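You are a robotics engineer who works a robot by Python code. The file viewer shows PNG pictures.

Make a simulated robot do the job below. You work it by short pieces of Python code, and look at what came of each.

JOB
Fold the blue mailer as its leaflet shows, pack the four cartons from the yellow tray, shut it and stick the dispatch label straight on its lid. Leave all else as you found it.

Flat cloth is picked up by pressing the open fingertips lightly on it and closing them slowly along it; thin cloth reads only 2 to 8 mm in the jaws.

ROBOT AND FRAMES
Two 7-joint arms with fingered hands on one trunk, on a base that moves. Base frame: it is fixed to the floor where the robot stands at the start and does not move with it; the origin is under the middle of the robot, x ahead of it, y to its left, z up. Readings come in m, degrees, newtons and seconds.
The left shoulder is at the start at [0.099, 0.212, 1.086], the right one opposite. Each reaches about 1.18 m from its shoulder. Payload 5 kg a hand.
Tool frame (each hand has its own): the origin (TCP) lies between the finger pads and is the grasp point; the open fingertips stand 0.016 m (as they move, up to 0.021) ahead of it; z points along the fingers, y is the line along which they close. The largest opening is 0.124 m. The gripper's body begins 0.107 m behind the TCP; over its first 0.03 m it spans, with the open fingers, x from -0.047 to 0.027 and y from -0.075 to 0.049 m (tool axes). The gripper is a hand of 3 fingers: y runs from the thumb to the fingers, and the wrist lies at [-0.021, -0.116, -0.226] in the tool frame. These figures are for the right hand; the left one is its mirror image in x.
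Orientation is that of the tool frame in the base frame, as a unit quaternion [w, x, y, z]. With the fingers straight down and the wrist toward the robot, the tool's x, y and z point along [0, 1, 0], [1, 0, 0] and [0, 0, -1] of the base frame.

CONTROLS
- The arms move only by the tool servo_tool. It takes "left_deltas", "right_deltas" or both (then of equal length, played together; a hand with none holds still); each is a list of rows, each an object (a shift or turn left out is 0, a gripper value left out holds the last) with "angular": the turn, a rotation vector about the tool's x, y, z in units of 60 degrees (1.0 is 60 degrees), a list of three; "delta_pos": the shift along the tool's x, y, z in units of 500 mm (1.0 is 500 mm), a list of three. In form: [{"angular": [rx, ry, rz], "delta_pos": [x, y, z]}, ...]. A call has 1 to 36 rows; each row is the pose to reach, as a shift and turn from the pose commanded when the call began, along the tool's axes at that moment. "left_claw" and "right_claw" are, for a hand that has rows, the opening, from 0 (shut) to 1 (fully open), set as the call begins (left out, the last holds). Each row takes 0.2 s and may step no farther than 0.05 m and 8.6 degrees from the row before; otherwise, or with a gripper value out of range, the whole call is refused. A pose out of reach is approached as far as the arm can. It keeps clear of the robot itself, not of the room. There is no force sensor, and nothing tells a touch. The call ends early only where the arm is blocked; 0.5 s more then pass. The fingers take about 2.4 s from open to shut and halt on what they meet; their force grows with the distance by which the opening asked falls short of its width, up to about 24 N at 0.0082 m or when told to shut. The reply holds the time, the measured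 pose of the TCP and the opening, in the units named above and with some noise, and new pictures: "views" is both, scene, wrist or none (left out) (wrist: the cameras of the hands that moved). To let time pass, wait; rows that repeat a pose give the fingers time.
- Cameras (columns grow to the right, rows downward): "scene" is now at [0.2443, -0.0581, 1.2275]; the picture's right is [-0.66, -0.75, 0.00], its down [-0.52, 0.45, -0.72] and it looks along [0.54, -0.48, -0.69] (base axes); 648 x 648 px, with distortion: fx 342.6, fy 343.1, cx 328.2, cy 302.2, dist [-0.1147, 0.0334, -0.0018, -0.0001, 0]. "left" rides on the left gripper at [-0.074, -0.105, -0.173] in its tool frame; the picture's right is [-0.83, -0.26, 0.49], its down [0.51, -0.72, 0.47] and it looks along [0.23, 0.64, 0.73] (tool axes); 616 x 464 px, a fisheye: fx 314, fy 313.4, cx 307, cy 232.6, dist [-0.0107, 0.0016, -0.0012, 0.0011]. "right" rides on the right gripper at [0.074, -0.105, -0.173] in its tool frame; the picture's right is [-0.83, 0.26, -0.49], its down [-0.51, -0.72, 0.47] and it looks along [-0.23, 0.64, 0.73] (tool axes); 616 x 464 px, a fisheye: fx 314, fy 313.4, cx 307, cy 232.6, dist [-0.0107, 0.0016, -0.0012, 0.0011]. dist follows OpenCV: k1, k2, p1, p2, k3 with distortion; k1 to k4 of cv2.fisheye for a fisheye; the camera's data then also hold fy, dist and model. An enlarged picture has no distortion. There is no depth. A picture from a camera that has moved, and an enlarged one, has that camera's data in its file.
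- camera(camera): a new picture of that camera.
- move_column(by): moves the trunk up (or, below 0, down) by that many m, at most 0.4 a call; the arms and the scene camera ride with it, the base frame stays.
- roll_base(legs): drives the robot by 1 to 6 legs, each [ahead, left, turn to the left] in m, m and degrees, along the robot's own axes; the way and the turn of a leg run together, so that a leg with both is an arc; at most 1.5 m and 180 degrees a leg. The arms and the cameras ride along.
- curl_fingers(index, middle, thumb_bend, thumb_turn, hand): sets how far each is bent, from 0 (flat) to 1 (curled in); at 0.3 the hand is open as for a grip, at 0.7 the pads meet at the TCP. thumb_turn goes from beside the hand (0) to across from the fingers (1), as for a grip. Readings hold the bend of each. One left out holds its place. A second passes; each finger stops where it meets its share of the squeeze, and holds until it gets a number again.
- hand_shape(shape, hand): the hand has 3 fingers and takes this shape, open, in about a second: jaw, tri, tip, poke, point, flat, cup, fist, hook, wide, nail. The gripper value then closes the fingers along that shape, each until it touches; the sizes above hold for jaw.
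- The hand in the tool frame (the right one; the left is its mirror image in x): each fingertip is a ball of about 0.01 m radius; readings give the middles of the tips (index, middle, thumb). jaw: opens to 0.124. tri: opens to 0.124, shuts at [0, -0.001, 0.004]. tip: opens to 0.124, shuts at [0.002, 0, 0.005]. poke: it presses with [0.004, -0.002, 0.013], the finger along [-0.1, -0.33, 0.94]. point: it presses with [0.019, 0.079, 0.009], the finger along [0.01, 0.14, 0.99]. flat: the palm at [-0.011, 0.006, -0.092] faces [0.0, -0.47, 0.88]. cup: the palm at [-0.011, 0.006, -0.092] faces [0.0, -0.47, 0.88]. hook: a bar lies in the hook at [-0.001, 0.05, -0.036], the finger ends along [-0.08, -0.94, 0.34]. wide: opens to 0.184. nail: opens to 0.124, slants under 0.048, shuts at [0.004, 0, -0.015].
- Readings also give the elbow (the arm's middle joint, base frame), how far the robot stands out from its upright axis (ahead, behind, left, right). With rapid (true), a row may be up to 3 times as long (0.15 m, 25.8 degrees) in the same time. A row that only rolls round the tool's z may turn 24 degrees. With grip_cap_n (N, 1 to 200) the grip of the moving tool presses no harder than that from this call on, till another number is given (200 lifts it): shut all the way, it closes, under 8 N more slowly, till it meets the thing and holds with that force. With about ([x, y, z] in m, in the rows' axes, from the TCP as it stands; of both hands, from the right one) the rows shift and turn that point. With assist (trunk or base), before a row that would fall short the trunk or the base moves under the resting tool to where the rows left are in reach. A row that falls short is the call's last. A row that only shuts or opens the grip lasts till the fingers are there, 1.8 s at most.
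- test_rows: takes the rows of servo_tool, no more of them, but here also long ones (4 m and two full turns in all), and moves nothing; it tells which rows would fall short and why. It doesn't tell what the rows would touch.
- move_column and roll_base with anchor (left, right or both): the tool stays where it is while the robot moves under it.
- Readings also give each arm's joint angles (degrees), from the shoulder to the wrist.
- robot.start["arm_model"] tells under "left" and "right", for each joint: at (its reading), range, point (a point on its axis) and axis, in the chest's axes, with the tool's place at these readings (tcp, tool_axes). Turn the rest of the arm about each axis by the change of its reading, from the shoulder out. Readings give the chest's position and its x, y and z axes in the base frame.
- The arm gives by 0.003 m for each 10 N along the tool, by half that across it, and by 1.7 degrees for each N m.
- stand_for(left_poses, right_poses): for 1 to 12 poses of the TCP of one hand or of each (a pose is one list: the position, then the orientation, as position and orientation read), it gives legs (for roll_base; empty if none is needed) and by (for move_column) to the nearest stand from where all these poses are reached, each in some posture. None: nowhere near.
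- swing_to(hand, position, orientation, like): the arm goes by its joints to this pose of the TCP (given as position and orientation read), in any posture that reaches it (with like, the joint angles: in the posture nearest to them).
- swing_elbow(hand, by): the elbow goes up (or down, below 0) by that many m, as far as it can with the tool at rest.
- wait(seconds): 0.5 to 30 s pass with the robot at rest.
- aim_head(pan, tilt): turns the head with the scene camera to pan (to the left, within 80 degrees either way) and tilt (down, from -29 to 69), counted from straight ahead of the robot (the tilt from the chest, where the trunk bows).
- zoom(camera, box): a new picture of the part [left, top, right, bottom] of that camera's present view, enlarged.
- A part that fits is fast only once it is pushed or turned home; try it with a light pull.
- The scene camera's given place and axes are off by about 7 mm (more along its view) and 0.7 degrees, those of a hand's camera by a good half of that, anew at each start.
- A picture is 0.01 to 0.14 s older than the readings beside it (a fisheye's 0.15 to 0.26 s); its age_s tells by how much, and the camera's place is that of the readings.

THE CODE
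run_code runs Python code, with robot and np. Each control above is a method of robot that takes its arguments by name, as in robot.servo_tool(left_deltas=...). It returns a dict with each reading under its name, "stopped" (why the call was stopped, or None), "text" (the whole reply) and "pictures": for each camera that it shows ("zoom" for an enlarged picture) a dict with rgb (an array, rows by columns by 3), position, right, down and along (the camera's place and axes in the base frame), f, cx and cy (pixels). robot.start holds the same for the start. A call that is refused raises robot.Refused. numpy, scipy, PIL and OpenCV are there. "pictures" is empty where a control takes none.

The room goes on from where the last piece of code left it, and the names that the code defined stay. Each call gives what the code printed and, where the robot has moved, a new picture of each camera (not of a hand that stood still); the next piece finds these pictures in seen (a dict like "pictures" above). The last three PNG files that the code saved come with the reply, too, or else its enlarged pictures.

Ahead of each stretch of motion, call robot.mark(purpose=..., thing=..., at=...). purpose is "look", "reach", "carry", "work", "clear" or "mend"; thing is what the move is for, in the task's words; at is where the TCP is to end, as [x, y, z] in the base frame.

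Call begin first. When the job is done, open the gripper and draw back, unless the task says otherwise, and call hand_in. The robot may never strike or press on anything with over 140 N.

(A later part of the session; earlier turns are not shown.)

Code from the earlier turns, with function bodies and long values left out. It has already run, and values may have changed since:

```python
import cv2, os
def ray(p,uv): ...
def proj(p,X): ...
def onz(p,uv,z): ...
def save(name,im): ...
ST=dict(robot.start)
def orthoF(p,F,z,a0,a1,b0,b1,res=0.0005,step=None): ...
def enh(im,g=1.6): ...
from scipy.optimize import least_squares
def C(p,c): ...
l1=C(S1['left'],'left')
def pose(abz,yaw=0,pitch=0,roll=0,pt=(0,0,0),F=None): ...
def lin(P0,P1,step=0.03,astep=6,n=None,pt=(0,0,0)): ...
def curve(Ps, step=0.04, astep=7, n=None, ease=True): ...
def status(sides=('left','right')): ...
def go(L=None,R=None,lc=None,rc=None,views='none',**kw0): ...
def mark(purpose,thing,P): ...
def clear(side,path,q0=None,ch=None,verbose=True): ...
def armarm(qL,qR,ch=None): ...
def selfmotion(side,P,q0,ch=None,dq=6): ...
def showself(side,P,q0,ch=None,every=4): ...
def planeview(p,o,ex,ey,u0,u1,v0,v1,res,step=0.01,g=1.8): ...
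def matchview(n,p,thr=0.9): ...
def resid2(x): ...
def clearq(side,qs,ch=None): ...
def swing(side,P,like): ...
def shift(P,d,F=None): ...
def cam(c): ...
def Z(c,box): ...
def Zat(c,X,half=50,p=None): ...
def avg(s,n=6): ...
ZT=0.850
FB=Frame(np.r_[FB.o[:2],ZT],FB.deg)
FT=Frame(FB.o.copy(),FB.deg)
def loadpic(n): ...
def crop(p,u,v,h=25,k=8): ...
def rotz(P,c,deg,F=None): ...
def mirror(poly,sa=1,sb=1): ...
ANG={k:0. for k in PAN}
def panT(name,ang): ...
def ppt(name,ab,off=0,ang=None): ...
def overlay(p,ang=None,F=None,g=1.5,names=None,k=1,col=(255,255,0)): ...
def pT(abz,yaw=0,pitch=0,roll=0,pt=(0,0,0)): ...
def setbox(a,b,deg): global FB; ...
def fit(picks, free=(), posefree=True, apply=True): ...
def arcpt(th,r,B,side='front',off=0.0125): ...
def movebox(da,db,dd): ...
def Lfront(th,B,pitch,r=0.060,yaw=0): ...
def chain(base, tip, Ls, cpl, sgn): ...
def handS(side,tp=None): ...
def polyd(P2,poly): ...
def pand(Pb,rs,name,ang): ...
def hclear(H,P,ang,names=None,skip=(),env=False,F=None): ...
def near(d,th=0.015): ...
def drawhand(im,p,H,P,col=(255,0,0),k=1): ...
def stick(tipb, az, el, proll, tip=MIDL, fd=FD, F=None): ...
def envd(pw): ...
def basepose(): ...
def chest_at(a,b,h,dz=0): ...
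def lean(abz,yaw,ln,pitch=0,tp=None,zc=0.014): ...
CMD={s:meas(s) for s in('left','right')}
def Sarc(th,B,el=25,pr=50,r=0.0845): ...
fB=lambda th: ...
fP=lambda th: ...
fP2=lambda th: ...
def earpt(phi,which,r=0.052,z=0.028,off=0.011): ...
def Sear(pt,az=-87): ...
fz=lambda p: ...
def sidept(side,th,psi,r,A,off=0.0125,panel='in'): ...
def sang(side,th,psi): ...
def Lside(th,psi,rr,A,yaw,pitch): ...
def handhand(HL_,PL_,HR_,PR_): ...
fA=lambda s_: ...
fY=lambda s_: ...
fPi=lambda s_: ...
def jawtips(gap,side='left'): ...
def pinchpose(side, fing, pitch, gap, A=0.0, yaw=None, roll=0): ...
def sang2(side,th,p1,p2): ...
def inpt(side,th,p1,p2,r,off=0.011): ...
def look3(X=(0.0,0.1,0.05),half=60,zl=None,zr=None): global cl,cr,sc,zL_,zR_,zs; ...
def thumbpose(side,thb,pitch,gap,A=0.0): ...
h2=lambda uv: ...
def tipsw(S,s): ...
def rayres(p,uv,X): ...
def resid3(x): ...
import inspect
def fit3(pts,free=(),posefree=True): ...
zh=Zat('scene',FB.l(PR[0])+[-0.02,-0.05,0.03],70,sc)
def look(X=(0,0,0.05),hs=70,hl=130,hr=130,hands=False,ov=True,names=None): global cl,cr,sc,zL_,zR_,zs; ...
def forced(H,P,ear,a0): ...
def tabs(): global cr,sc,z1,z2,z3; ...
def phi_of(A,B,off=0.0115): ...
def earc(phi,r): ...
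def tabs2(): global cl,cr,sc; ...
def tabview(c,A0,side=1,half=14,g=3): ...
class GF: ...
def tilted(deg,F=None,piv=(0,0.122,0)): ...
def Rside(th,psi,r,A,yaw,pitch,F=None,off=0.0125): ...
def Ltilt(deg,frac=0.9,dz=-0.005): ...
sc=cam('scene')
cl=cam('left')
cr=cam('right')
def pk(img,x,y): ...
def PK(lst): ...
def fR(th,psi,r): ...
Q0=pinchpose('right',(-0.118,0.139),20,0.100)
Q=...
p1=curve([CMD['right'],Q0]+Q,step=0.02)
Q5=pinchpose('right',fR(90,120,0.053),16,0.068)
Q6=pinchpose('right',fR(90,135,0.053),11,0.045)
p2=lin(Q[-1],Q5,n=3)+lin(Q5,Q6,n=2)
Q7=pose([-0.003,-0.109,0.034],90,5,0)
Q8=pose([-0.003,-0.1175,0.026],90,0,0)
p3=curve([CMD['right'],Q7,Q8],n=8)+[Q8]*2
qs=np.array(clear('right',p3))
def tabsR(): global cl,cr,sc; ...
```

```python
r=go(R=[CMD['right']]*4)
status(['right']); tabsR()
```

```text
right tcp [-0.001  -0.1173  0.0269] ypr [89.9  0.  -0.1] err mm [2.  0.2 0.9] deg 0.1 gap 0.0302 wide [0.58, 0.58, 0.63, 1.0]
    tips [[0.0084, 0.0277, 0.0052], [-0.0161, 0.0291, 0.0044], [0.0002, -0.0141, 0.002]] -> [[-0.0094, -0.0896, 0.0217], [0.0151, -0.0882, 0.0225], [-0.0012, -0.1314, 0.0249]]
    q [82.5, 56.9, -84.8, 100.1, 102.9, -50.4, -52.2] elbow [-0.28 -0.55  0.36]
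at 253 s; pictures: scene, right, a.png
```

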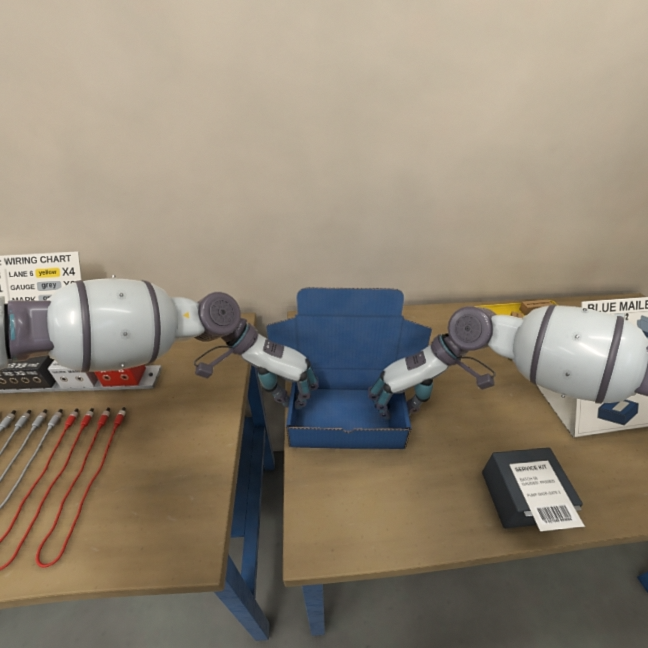

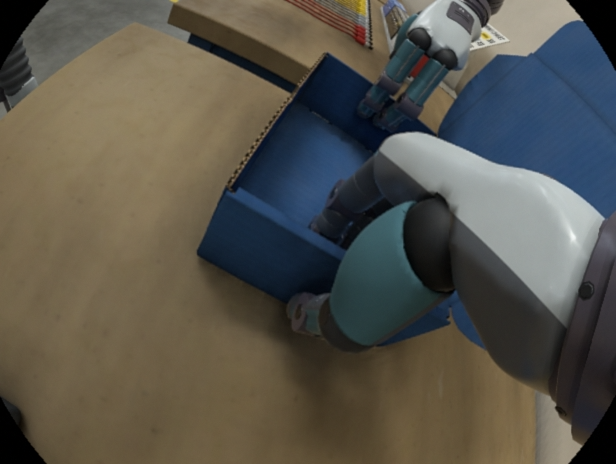

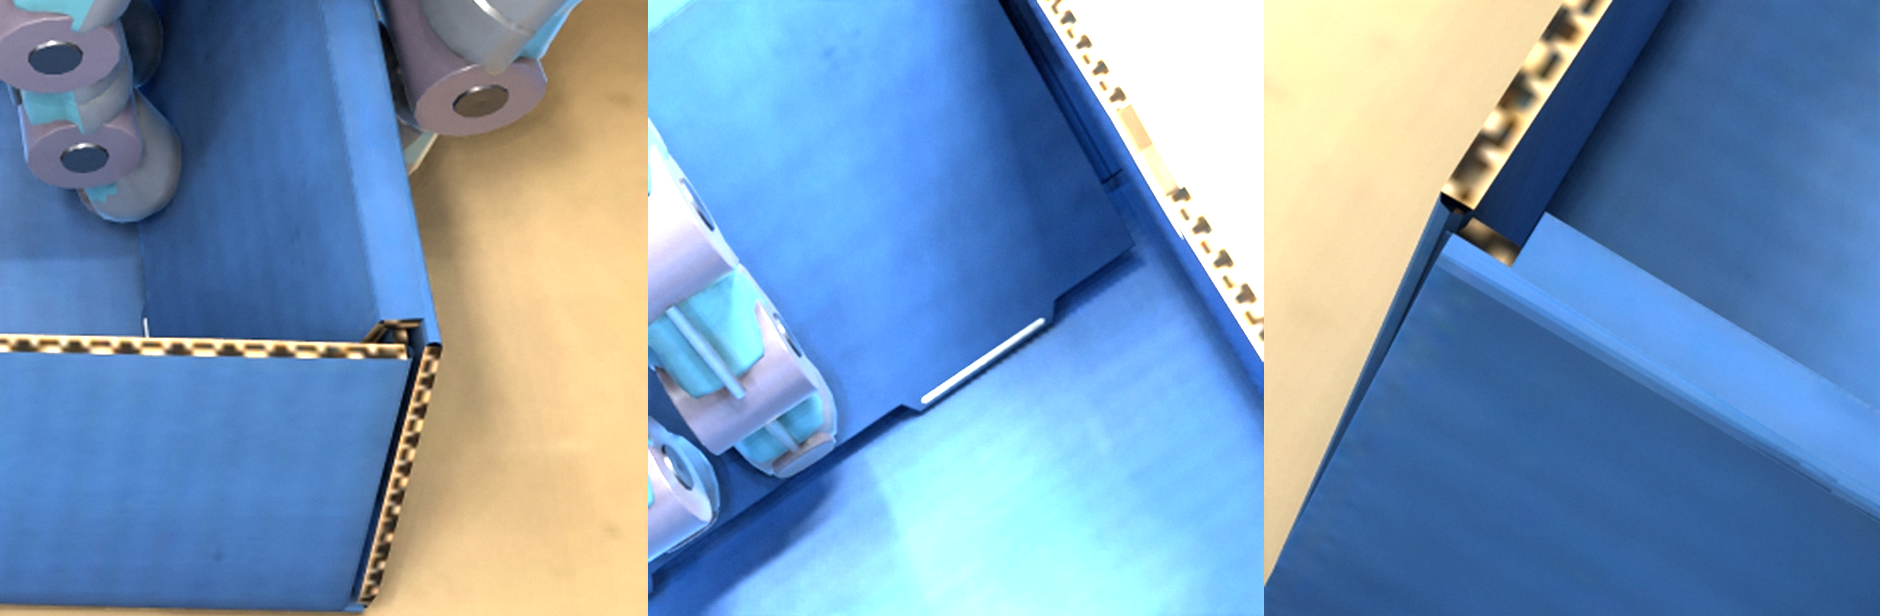

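```python
Q9=shift(CMD['right'],(0,-0.001,0.002))
r=go(R=lin(CMD['right'],Q9,n=3)+[Q9]*3)
status(['right']); tabsR()
```

```text
right tcp [-0.0027 -0.1179  0.0286] ypr [89.9  0.  -0.1] err mm [0.3 0.6 0.6] deg 0.1 gap 0.025 wide [0.6, 0.6, 0.65, 1.0]
    tips [[0.008, 0.0247, 0.0051], [-0.0163, 0.0265, 0.0042], [0.0011, -0.0126, 0.0017]] -> [[-0.0107, -0.0932, 0.0235], [0.0136, -0.0914, 0.0244], [-0.0038, -0.1305, 0.0269]]
    q [82.6, 57.0, -84.7, 100.1, 103.1, -50.6, -52.3] elbow [-0.28 -0.54  0.37]
at 255 s; pictures: scene, right, a.png
```

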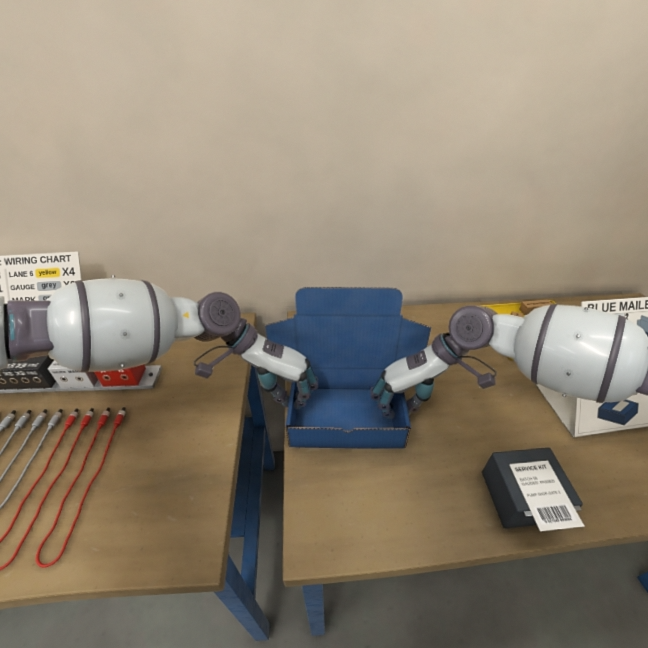

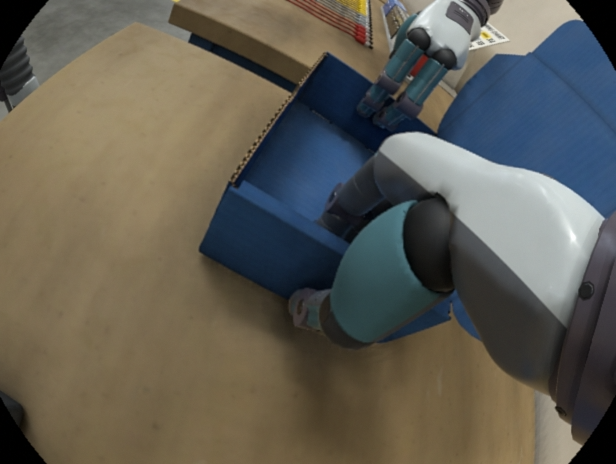

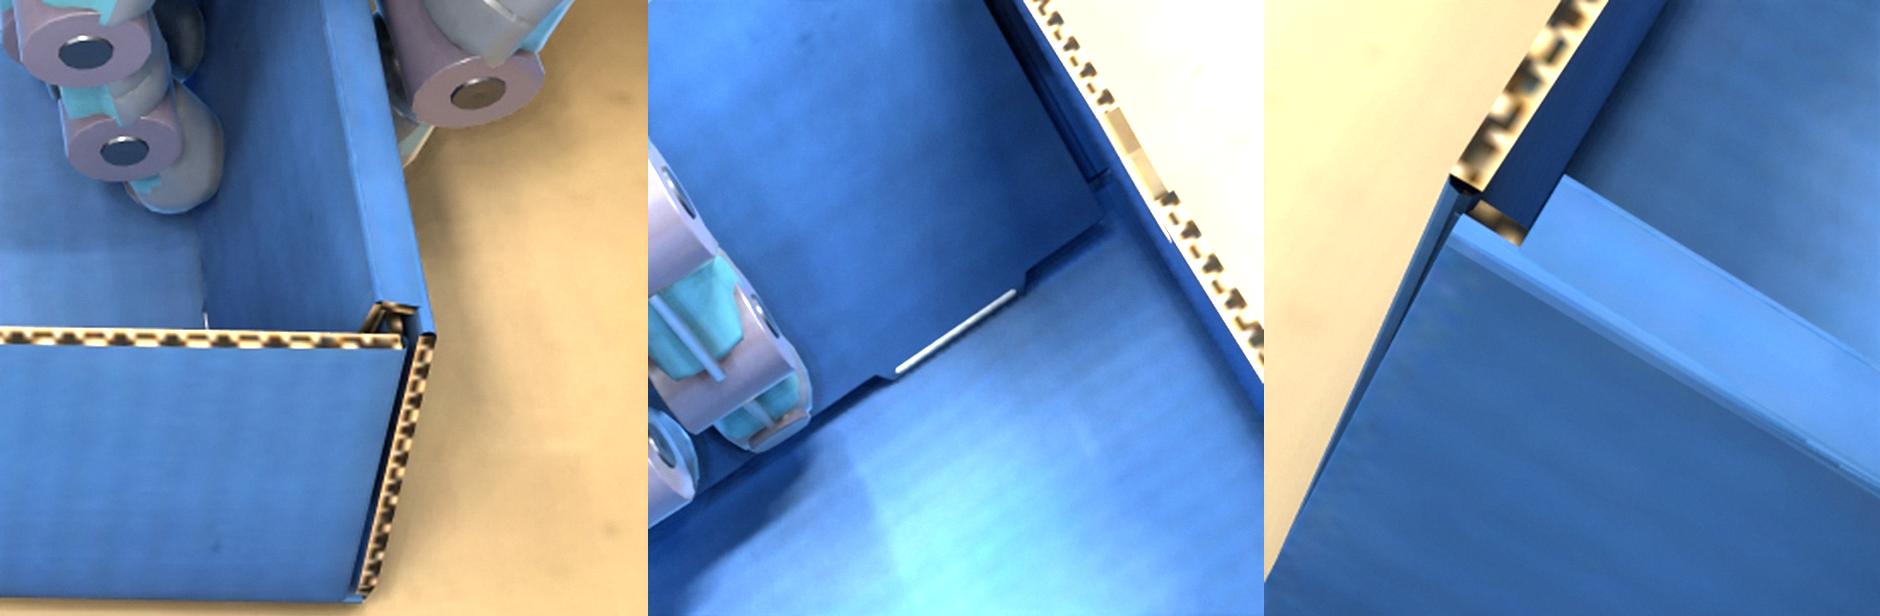

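```python
Q10=pose([-0.003,-0.1195,0.029],90,7,0)
r=go(R=lin(CMD['right'],Q10,n=5)+[Q10]*2)
status(['right']); tabsR()
```

```text
right tcp [-0.0006 -0.1217  0.0283] ypr [89.9  6.9 -0.3] err mm [ 2.4 -2.2 -0.7] deg 0.3 gap 0.0217 wide [0.62, 0.62, 0.65, 1.0]
    tips [[0.0091, 0.0218, 0.0051], [-0.0151, 0.0232, 0.0043], [0.0015, -0.0074, 0.0004]] -> [[-0.0096, -0.0994, 0.0258], [0.0146, -0.0982, 0.0269], [-0.0021, -0.129, 0.027]]
    q [79.3, 58.7, -82.3, 98.6, 111.8, -47.8, -61.5] elbow [-0.29 -0.55  0.35]
at 257 s; pictures: scene, right, a.png
```

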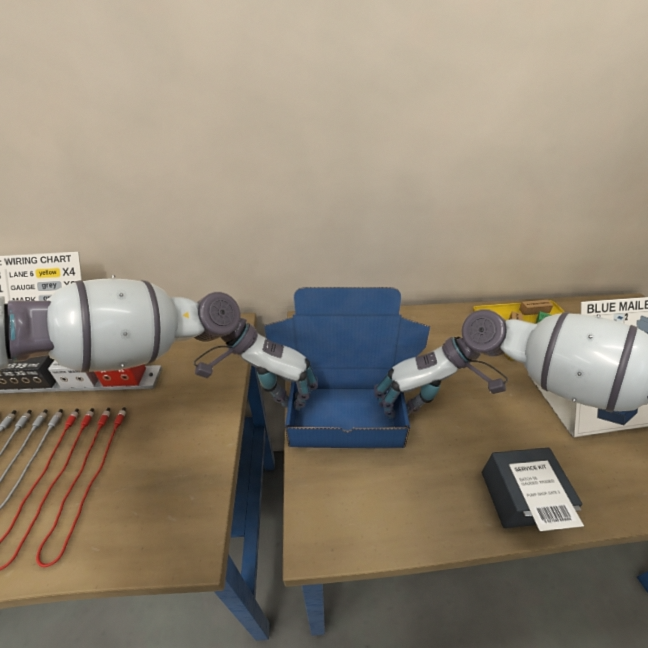

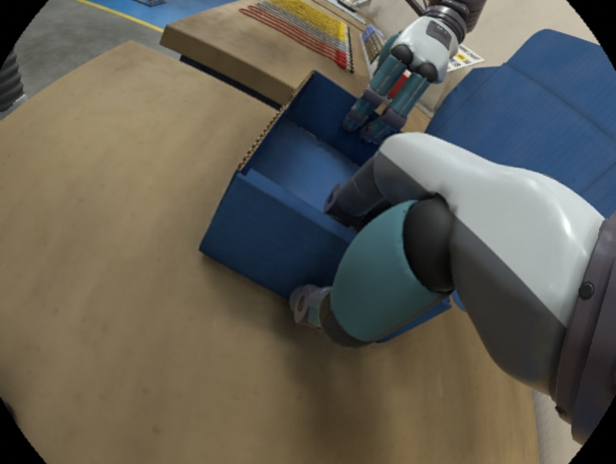

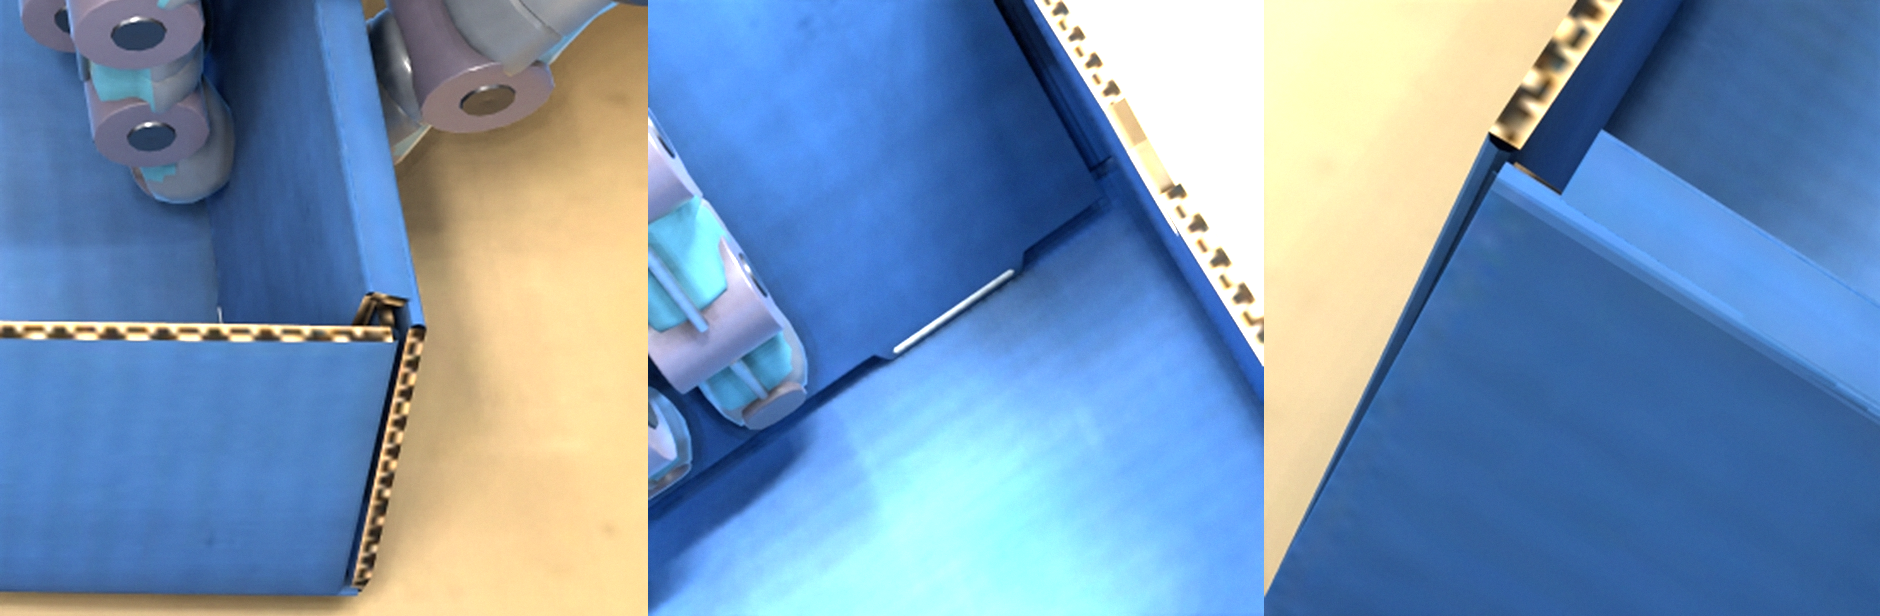

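```python
Q11=pose([-0.003,-0.1275,0.029],90,10,0)
r=go(R=lin(CMD['right'],Q11,n=4)+[Q11])
status(); tabsR()
```

```text
left tcp [-0.003   0.1197  0.0541] ypr [-89.    6.    0.5] err mm [ 1.1 -1.1  5. ] deg 0.5 gap 0.0053 jaw [0.7, 0.69, 0.69, 1.0]
    tips [[-0.0093, 0.0105, 0.0037], [0.0166, 0.012, 0.004], [0.0002, -0.0121, 0.0025]] -> [[-0.0121, 0.1087, 0.0514], [0.0138, 0.1076, 0.0515], [-0.003, 0.1315, 0.0504]]
    q [102.1, 39.2, -108.9, 93.2, -53.7, 40.6, 114.0] elbow [-0.28  0.54  0.43]
right tcp [-0.0017 -0.1258  0.0289] ypr [90.   9.9 -0.1] err mm [ 1.3  1.7 -0.1] deg 0.2 gap 0.0165 wide [0.64, 0.63, 0.75, 1.0]
    tips [[0.0086, 0.0195, 0.0052], [-0.0149, 0.0223, 0.005], [0.0016, -0.0032, 0.0]] -> [[-0.0103, -0.1057, 0.0271], [0.0132, -0.103, 0.0278], [-0.0033, -0.129, 0.0283]]
    q [77.0, 59.6, -80.2, 97.9, 116.1, -47.5, -66.1] elbow [-0.3  -0.56  0.35]
at 258 s; pictures: scene, right, a.png
```

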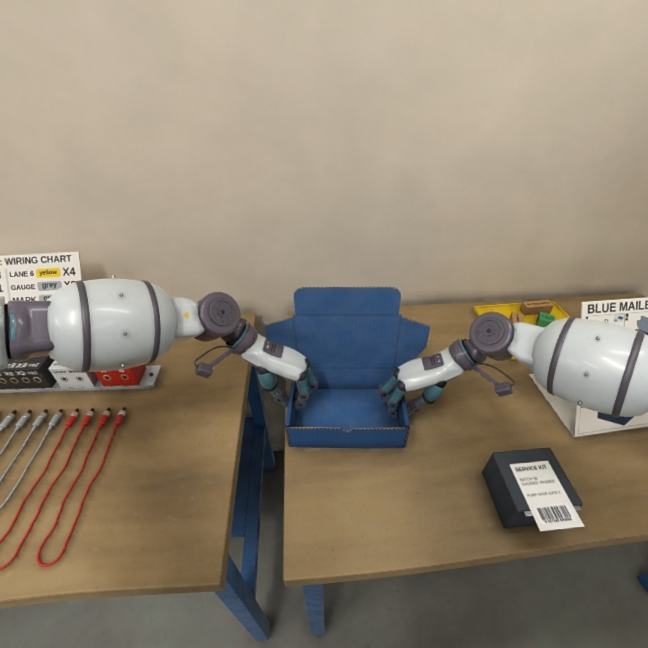

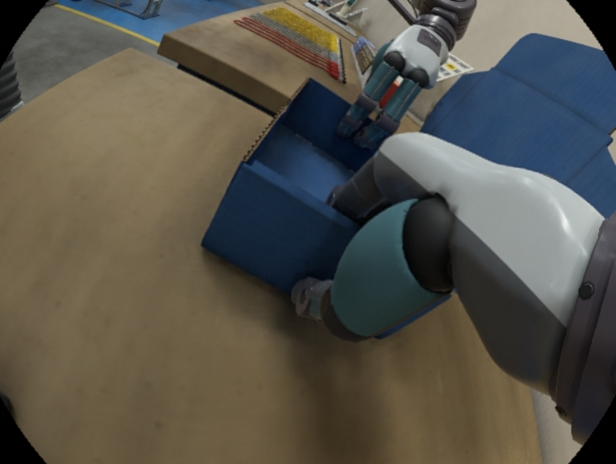

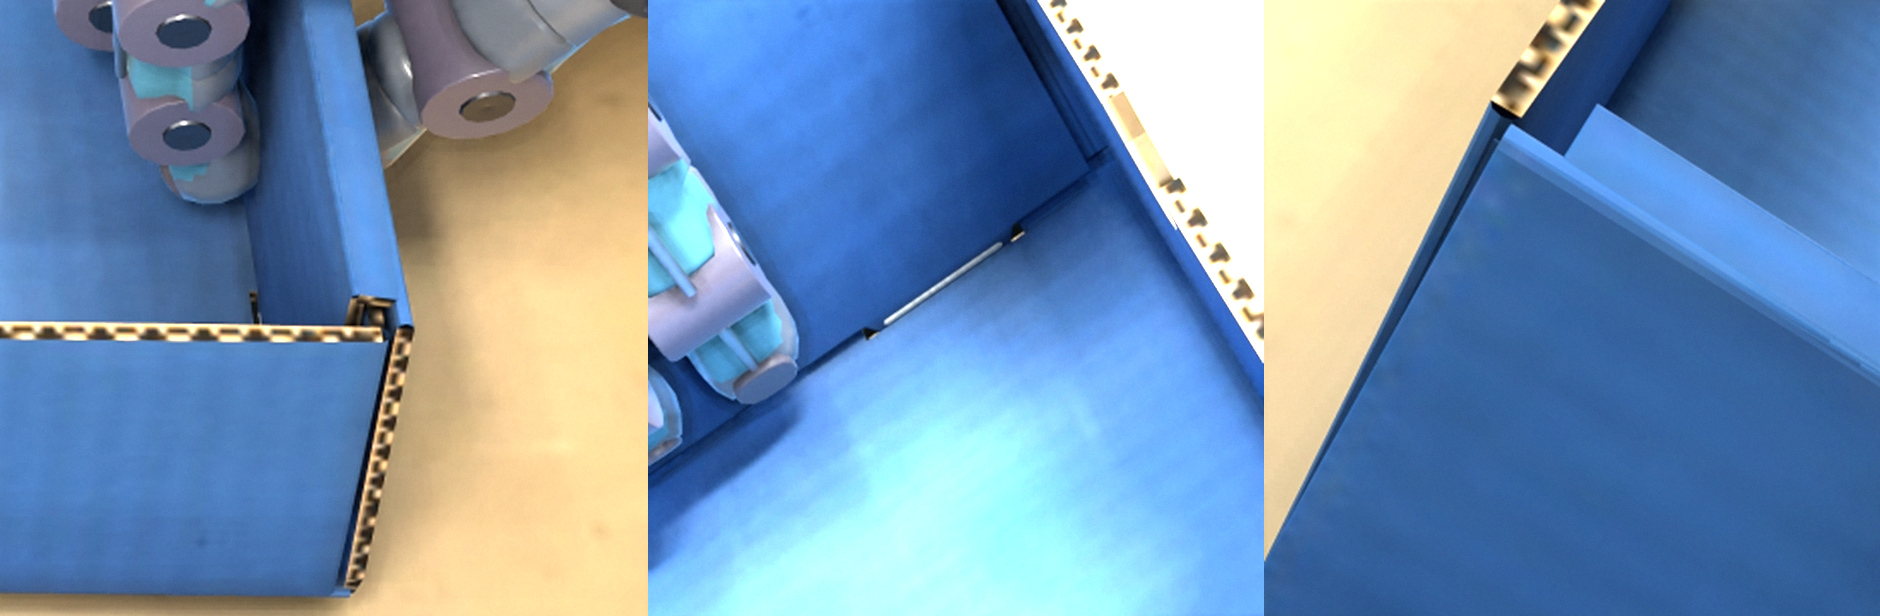

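```python
Q12=pose([-0.003,-0.1255,0.0255],90,4,0)
mark('work','right inner panel tabs into their slots',Q12)
r=go(R=lin(CMD['right'],Q12,n=3))
status(['right'])
Q13=pose([-0.003,-0.117,0.036],90,4,0)
mark('clear','right side wall of the mailer',Q13)
r=go(R=[shift(Q12,(0,0.001,0.003))]*2+lin(shift(Q12,(0,0.001,0.003)),Q13,n=3),rc=0.04/0.184)
status(['right']); tabsR()
```

```text
right tcp [-0.0017 -0.1253  0.0251] ypr [89.8  4.1 -0.1] err mm [ 1.3  0.2 -0.4] deg 0.3 gap 0.0166 wide [0.64, 0.64, 0.74, 1.0]
    tips [[0.0075, 0.0197, 0.0048], [-0.015, 0.0206, 0.0028], [0.0016, -0.0042, 0.0]] -> [[-0.0091, -0.1052, 0.0217], [0.0134, -0.1046, 0.0238], [-0.0033, -0.1295, 0.0248]]
    q [80.2, 58.4, -83.0, 99.1, 108.4, -48.9, -58.3] elbow [-0.29 -0.55  0.35]
right tcp [-0.001  -0.1167  0.0366] ypr [90.   4.1 -0.3] err mm [2.  0.3 0.6] deg 0.3 gap 0.0447 wide [0.56, 0.55, 0.57, 1.0]
    tips [[0.0088, 0.0315, 0.0043], [-0.0148, 0.0333, 0.0052], [-0.0005, -0.0326, 0.0028]] -> [[-0.0098, -0.085, 0.0345], [0.0138, -0.0831, 0.0339], [-0.0005, -0.149, 0.0315]]
    q [80.9, 58.0, -82.8, 99.8, 107.7, -49.3, -56.6] elbow [-0.29 -0.55  0.35]
at 260 s; pictures: scene, right, a.png
```

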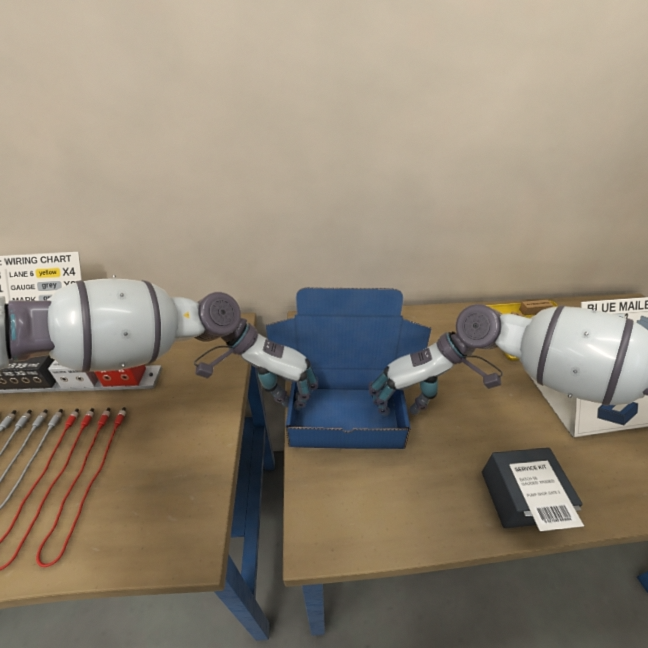

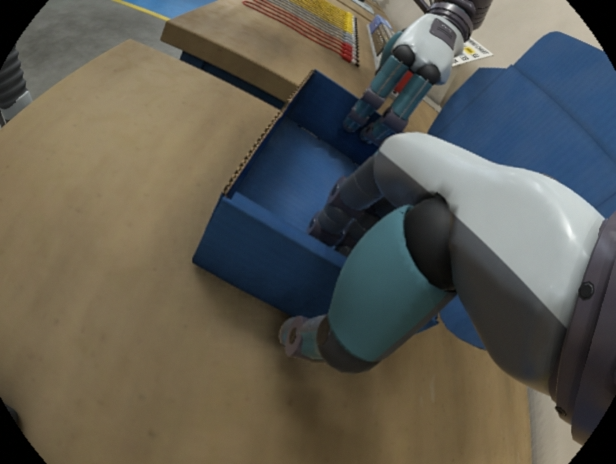

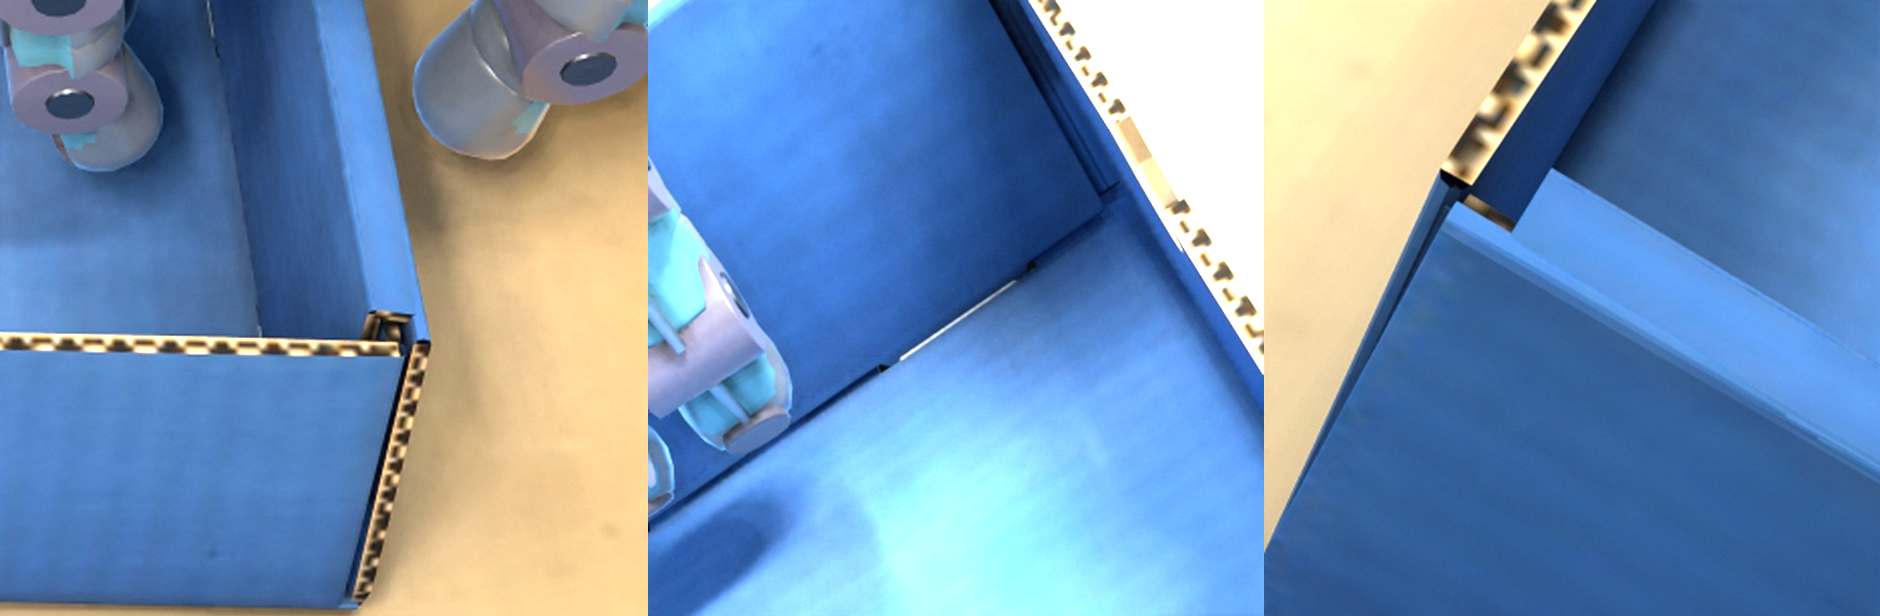

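```python
ANG.update(outR=88.5,spR=88,inR=92,feR=90,beR=90,feL=90,beL=90,outL=88.5,spL=87,inL=93)
print({k:v for k,v in ST.items() if k not in('text',) and not k.startswith('left') and not k.startswith('right')})
Xt=FT.w([0.25,-0.49,0.01]); cand=[]
allp={k:v for k,v in globals().items() if isinstance(v,dict) and 'rgb' in v and 'position' in v}
allp.update({'start_'+k:v for k,v in robot.start['pictures'].items()})
ims=[]
for k,p in allp.items():
    try:
        d=Xt-np.array(p['position']); 
        if d@np.array(p['along'])<0.05: continue
        u,v=proj(p,Xt)[0]; H,W=p['rgb'].shape[:2]
        if not(0<u<W and 0<v<H): continue
        o=orthoF(p,FT,0.02,0.10,0.39,-0.70,-0.29,res=0.0015)
        yl=((o[...,0]>150)&(o[...,2]<70)).mean()
        if yl>0.08:
            o=np.ascontiguousarray(o); cv2.putText(o,k,(3,14),0,0.5,(255,0,0),1); ims.append(o); print(k,FT.l(p['position']).round(2),round(p['f']/np.linalg.norm(d)),round(yl,2))
    except Exception as e: print(k,e)
while len(ims)%5: ims.append(np.zeros_like(ims[0]))
save('a.png',np.vstack([np.hstack(ims[i:i+5]) for i in range(0,len(ims),5)]))
```

```text
{'stopped': None, 't': 260.4, 'trunk travel left (down, up)': [-0.514, 0.049], 'robot x, y, heading': [0.2639, -0.0023, -11.8], 'stands out': [0.758, 0.26, 0.579, 0.683], 'chest position': [0.2878, -0.0065, 1.3356], 'chest axes': [[0.9354, -0.1955, -0.2946], [0.2046, 0.9788, 0.0001], [0.2883, -0.0604, 0.9556]], 'head pan, tilt': [-4.9, 35.1], 'pictures': {'scene': {'position': array([ 0.2443, -0.0581,  1.2275]), 'right': array([-0.6586, -0.7525,  0.    ]), 'down': array([-0.5198,  0.4549, -0.7231]), 'along': array([ 0.5441, -0.4762, -0.6908]), 'f': 342.6, 'cx': 328.2, 'cy': 302.2, 'fy': 343.1, 'dist': array([-0.1147,  0.0334, -0.0018, -0.0001,  0.    ]), 'model': 'radial',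 'age_s': 0.047, 'rgb': array([[[184, 171, 151],
        [185, 173, 152],
        [185, 172, 152],
        ...,
        [ 65,  94, 100],
        [ 64,  94, 101],
        [ 67,  98, 104]],

       [[185, 172, 151],
        [184, 172, 151],
        [185, 172, 151],
        ...,
        [ 64,  94,  99],
        [ 66,  96, 102],
        [ 65,  95, 101]],

       [[185, 172, 151],
        [185, 172, 151],
        [186, 173, 152],
        ...,
        [ 63,  93,  98],
        [ 66,  96, 101],
        [ 66,  97, 103]],

       ...,

       [[104, 102,  95],
        [105, 103,  95],
        [104, 102,  94],
        ...,
        [ 29,  28,  29],
        [ 28,  27,  28],
        [ 27,  26,  26]],

       [[105, 102,  94],
        [106, 103,  95],
        [106, 104,  96],
        ...,
        [ 29,  27,  28],
        [ 28,  27,  28],
        [ 26,  24,  26]],

       [[105, 102,  94],
        [107, 103,  96],
        [106, 102,  96],
        ...,
        [ 29,  26,  28],
        [ 29,  27,  28],
        [ 27,  25,  27]]], shape=(648, 648, 3), dtype=uint8)}, 'right': {'position': array([ 0.2877, -0.4979,  1.3091]), 'right': array([ 0.2603, -0.8309,  0.4919]), 'down': array([-0.7215, -0.5059, -0.4727]), 'along': array([ 0.6416, -0.2318, -0.7311]), 'f': 314.0, 'cx': 307.0, 'cy': 232.6, 'fy': 313.4, 'dist': array([-0.0107,  0.0016, -0.0012,  0.0011]), 'model': 'fisheye', 'age_s': 0.213, 'rgb': array([[[0, 0, 0],
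        [0, 0, 0],
        [0, 0, 0],
        ...,
        [1, 0, 1],
        [0, 0, 0],
        [0, 0, 0]],

       [[0, 0, 0],
        [0, 0, 0],
        [1, 1, 1],
        ...,
        [0, 0, 0],
        [0, 0, 0],
        [0, 0, 0]],

       [[0, 1, 0],
        [0, 0, 0],
        [1, 1, 1],
        ...,
        [0, 0, 0],
        [0, 0, 0],
        [0, 0, 0]],

       ...,

       [[0, 0, 1],
        [0, 0, 0],
        [0, 0, 0],
        ...,
        [1, 1, 0],
        [0, 0, 0],
        [0, 0, 0]],

       [[0, 0, 1],
        [0, 1, 1],
        [0, 0, 0],
        ...,
        [0, 0, 0],
        [0, 0, 0],
        [1, 0, 1]],

       [[0, 0, 0],
        [0, 0, 0],
        [0, 0, 0],
        ...,
        [2, 1, 0],
        [0, 0, 0],
        [1, 1, 1]]], shape=(464, 616, 3), dtype=uint8)}, 'left': {'position': array([ 0.7076, -0.0961,  1.3087]), 'right': array([-0.2605, -0.8307, -0.492 ]), 'down': array([-0.7219,  0.506 , -0.4721]), 'along': array([ 0.6412,  0.2323, -0.7315]), 'f': 314.0, 'cx': 307.0, 'cy': 232.6, 'fy': 313.4, 'dist': array([-0.0107,  0.0016, -0.0012,  0.0011]), 'model': 'fisheye', 'age_s': 0.222, 'rgb': array([[[0, 0, 1],
        [0, 0, 0],
        [0, 0, 0],
        ...,
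        [0, 0, 0],
        [1, 0, 0],
        [1, 0, 1]],

       [[1, 0, 0],
        [0, 0, 0],
        [0, 0, 0],
        ...,
        [0, 0, 0],
        [0, 0, 1],
        [0, 0, 1]],

       [[0, 0, 0],
        [0, 0, 1],
        [0, 0, 0],
        ...,
        [1, 0, 1],
        [0, 0, 1],
        [0, 0, 1]],

       ...,

       [[0, 1, 0],
        [0, 1, 0],
        [0, 1, 0],
        ...,
        [0, 0, 0],
        [1, 2, 1],
        [0, 1, 0]],

       [[0, 0, 1],
        [0, 0, 0],
        [0, 0, 0],
        ...,
        [0, 0, 0],
        [0, 1, 1],
        [0, 0, 0]],

       [[0, 0, 0],
        [1, 0, 0],
        [1, 0, 0],
        ...,
        [0, 0, 0],
        [0, 0, 0],
        [0, 0, 1]]], shape=(464, 616, 3), dtype=uint8)}}, 'arm_model': {'left': {'at': [119.89, 13.37, -45.02, 91.95, 43.85, -115.17, 50.23], 'range': [[-66.0, 170.0], [-23.0, 147.0], [-147.0, 147.0], [2.0, 144.0], [-164.0, 164.0], [-115.0, 115.0], [-172.0, 172.0]], 'point': [[0.02, 0.1279, 0.0], [0.02, 0.2117, 0.0], [0.1411, 0.2449, 0.0696], [0.416, 0.2976, 0.2569], [0.4122, 0.2068, 0.3708], [0.3404, -0.0021, 0.5743], [0.3931, -0.0021, 0.5583]], 'axis': [[0.0, -1.0, 0.0], [-0.4983, 0.0, 0.867], [-0.8435, -0.2312, -0.4848], [0.4941, -0.6877, -0.5318], [0.2391, 0.6956, -0.6774], [-0.2227, -0.6398, -0.7356], [-0.9571, -0.0001, 0.2899]], 'slides': [False, False, False, False, False, False, False], 'tcp': [0.567, -0.0235, 0.4605], 'tool_axes': [[-0.0002, 1.0, -0.0001], [0.8075, 0.0002, 0.5899], [0.5899, 0.0, -0.8075]]}, 'right': {'at': [18.15, 72.33, 78.74, 123.01, 93.69, -114.2, 17.18], 'range': [[-66.0, 170.0], [-23.0, 147.0], [-147.0, 147.0], [2.0, 144.0], [-164.0, 164.0], [-115.0, 115.0], [-172.0, 172.0]], 'point': [[0.02, -0.128, 0.0], [0.02, -0.2117, 0.0], [0.0336, -0.3485, -0.0414], [0.0614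, -0.6783, -0.1039], [0.0424, -0.6747, 0.0406], [0.0004, -0.5938, 0.3267], [0.053, -0.5938, 0.3108]], 'axis': [[0.0, -1.0, 0.0], [-0.9502, 0.0, -0.3115], [0.0945, -0.9528, -0.2884], [-0.9899, -0.0593, -0.1288], [-0.1401, 0.2695, 0.9528], [0.0855, -0.9554, 0.2828], [0.9572, -0.0001, -0.2896]], 'slides': [False, False, False, False, False, False, False], 'tcp': [0.2269, -0.5724, 0.213], 'tool_axes': [[0.0001, 1.0, 0.0], [0.8073, 0.0, 0.5901], [0.5901, -0.0001, -0.8073]]}}, 'taken': ''}
s1 [-0.56 -0.01  0.66] 301 0.28
s0 [-0.67  0.17  0.38] 287 0.3
l1 [-0.03 -0.11  0.46] 477 0.32
zh [-0.49  0.23  0.66] 1176 0.09
start_scene [-0.67  0.17  0.38] 287 0.33
at 260 s; pictures: a.png
```

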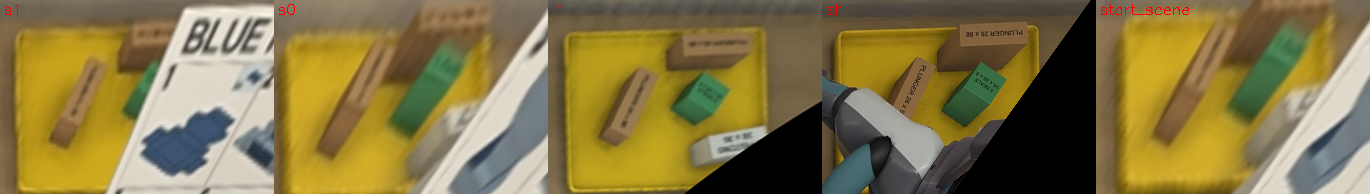

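```python
l1c=C(l1,'left')
u,v=proj(l1c,FT.w([0.25,-0.5,0.02]))[0]; print(u,v,l1['rgb'].shape)
u0,v0=int(u-90),int(v-90); u0=max(0,min(u0,l1['rgb'].shape[1]-180)); v0=max(0,v0)
crop=cv2.resize(l1['rgb'][v0:v0+180,u0:u0+180],None,fx=5,fy=5,interpolation=cv2.INTER_CUBIC)
c2=cv2.resize(zh['rgb'][30:330,348:648],None,fx=3,fy=3,interpolation=cv2.INTER_CUBIC)
save('a.png',np.hstack([enh(crop,1.3),enh(c2,1.3)])); print(u0,v0)
```

```text
559.7088887841014 127.57210366204215 (464, 616, 3)
436 37
at 260 s; pictures: a.png
```

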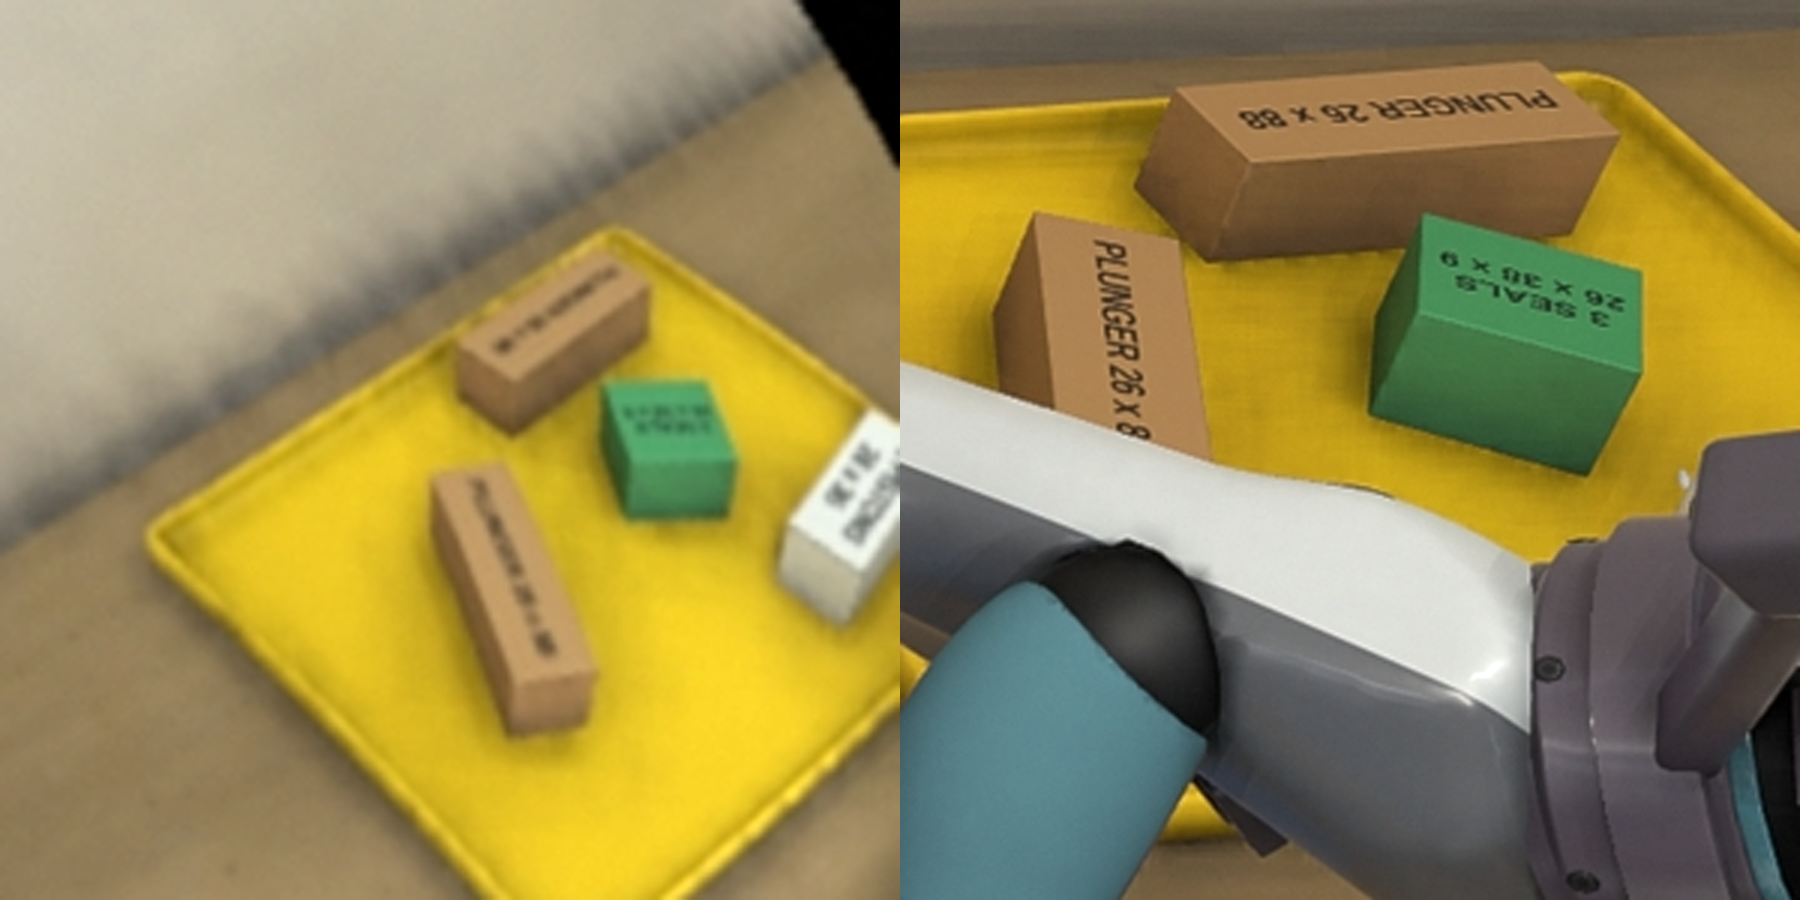

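```python
def pl1(x,y): return (l1c,(436+(x+0.5)/5-0.5,37+(y+0.5)/5-0.5))
def pzh(x,y): return (zh,(348+(x-900+0.5)/3-0.5,30+(y+0.5)/3-0.5))
Z0=0.003
def cubpt(c,s,z0=None):
    a,b,yaw,L,W,H=c; y=np.radians(yaw); z0=Z0 if z0 is None else z0
    return np.array([a+s[0]*L/2*np.cos(y)-s[1]*W/2*np.sin(y),b+s[0]*L/2*np.sin(y)+s[1]*W/2*np.cos(y),z0+s[2]*H])
def cubfit(picks,c0,fix=(),z0=None,F=None):
    F=F or FT; c0=np.array(c0,float); fr=[i for i in range(6) if i not in fix]
    def rs(x):
        c=c0.copy(); c[fr]=x; r=[]
        for s,(p,uv) in picks:
            X=F.w(cubpt(c,s,z0)); v=ray(p,uv)[0]; d=X-p['position']; r+=list((d-v*(d@v))*1000)
        return np.array(r+list((c-c0)[3:]*5))
    s=least_squares(rs,c0[fr],x_scale=np.array([.01,.01,1,.01,.01,.01])[fr]); c=c0.copy(); c[fr]=s.x
    print(c.round(4),'res',np.linalg.norm(s.fun[:-3].reshape(-1,3),axis=1).round(1)); return c
def cubdraw(im,p,c,F=None,z0=None,col=(255,0,0),k=1):
    F=F or FT; S=[(1,1),(1,-1),(-1,-1),(-1,1)]
    for i in range(4):
        a,b=S[i],S[(i+1)%4]
        for s0,s1 in(((*a,0),(*b,0)),((*a,1),(*b,1)),((*a,0),(*a,1))):
            uv=proj(p,F.w([cubpt(c,s0,z0),cubpt(c,s1,z0)]))*k
            if np.abs(uv).max()<5000: cv2.line(im,tuple((uv[0]*16).astype(int)),tuple((uv[1]*16).astype(int)),col,1,cv2.LINE_AA,4)
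    return im
CT={}
# s=(+1 toward the far/right end along its yaw, +1 to its left, top=1)
CT['brownB']=cubfit([((-1,1,1),pzh(1177,88)),((1,1,1),pzh(1540,62)),((1,-1,1),pzh(1620,133)),((-1,-1,1),pzh(1250,160)),((-1,1,0),pzh(1136,186)),((-1,-1,0),pzh(1208,261)),((1,-1,0),pzh(1573,233)),
 ((-1,1,1),pl1(458,345)),((1,1,1),pl1(598,249)),((1,-1,1),pl1(650,279)),((-1,-1,1),pl1(515,379)),((-1,-1,0),pl1(511,436))],[0.32,-0.53,-88,0.1,0.03,0.03])
CT['brownA']=cubfit([((1,1,1),pzh(1036,213)),((1,-1,1),pzh(1178,240)),((1,1,0),pzh(994,315)),((1,1,1),pl1(433,472)),((1,-1,1),pl1(504,462)),((-1,1,1),pl1(511,680)),((-1,-1,1),pl1(598,670)),((-1,1,0),pl1(507,736)),((-1,-1,0),pl1(589,726))],[0.22,-0.41,-25,0.1,0.03,0.03])
CT['green']=cubfit([((1,1,1),pzh(1424,213)),((1,-1,1),pzh(1642,271)),((-1,-1,1),pzh(1642,370)),((-1,1,1),pzh(1418,312)),((-1,1,0),pzh(1370,412)),((-1,-1,0),pzh(1591,475)),
 ((1,1,1),pl1(604,381)),((1,-1,1),pl1(708,380)),((-1,-1,1),pl1(737,457)),((-1,1,1),pl1(630,460)),((-1,1,0),pl1(625,518)),((-1,-1,0),pl1(728,518))],[0.24,-0.52,-35,0.045,0.045,0.035])
CT['white']=cubfit([((-1,1,1),pl1(786,522)),((-1,-1,1),pl1(860,574)),((-1,1,0),pl1(780,576)),((-1,-1,0),pl1(842,626)),((1,1,1),pl1(874,409))],[0.17,-0.56,-75,0.08,0.035,0.035])
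for nm,xy in(('tray BL',(150,537)),('tray BR',(617,227))): p,uv=pl1(*xy); print(nm,FT.l(onz(p,uv,ZT+0.012)).round(3))
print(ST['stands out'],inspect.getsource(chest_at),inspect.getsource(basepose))
```

```text
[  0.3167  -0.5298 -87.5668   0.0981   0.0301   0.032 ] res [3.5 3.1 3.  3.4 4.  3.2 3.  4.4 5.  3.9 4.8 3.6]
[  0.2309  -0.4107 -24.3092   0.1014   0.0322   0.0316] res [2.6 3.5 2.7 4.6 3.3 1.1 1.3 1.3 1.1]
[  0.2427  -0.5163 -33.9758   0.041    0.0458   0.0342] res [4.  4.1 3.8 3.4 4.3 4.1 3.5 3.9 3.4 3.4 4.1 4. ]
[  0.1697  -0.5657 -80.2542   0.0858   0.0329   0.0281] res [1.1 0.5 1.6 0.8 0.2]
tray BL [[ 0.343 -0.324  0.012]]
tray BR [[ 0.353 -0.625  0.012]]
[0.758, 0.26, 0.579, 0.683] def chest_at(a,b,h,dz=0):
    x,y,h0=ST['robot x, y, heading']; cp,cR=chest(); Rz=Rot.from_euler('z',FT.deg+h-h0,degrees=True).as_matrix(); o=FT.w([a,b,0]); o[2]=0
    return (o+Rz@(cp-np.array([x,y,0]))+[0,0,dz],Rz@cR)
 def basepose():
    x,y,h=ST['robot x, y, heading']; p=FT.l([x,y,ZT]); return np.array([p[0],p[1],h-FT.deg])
at 260 s; pictures: none, as the robot has not moved
```

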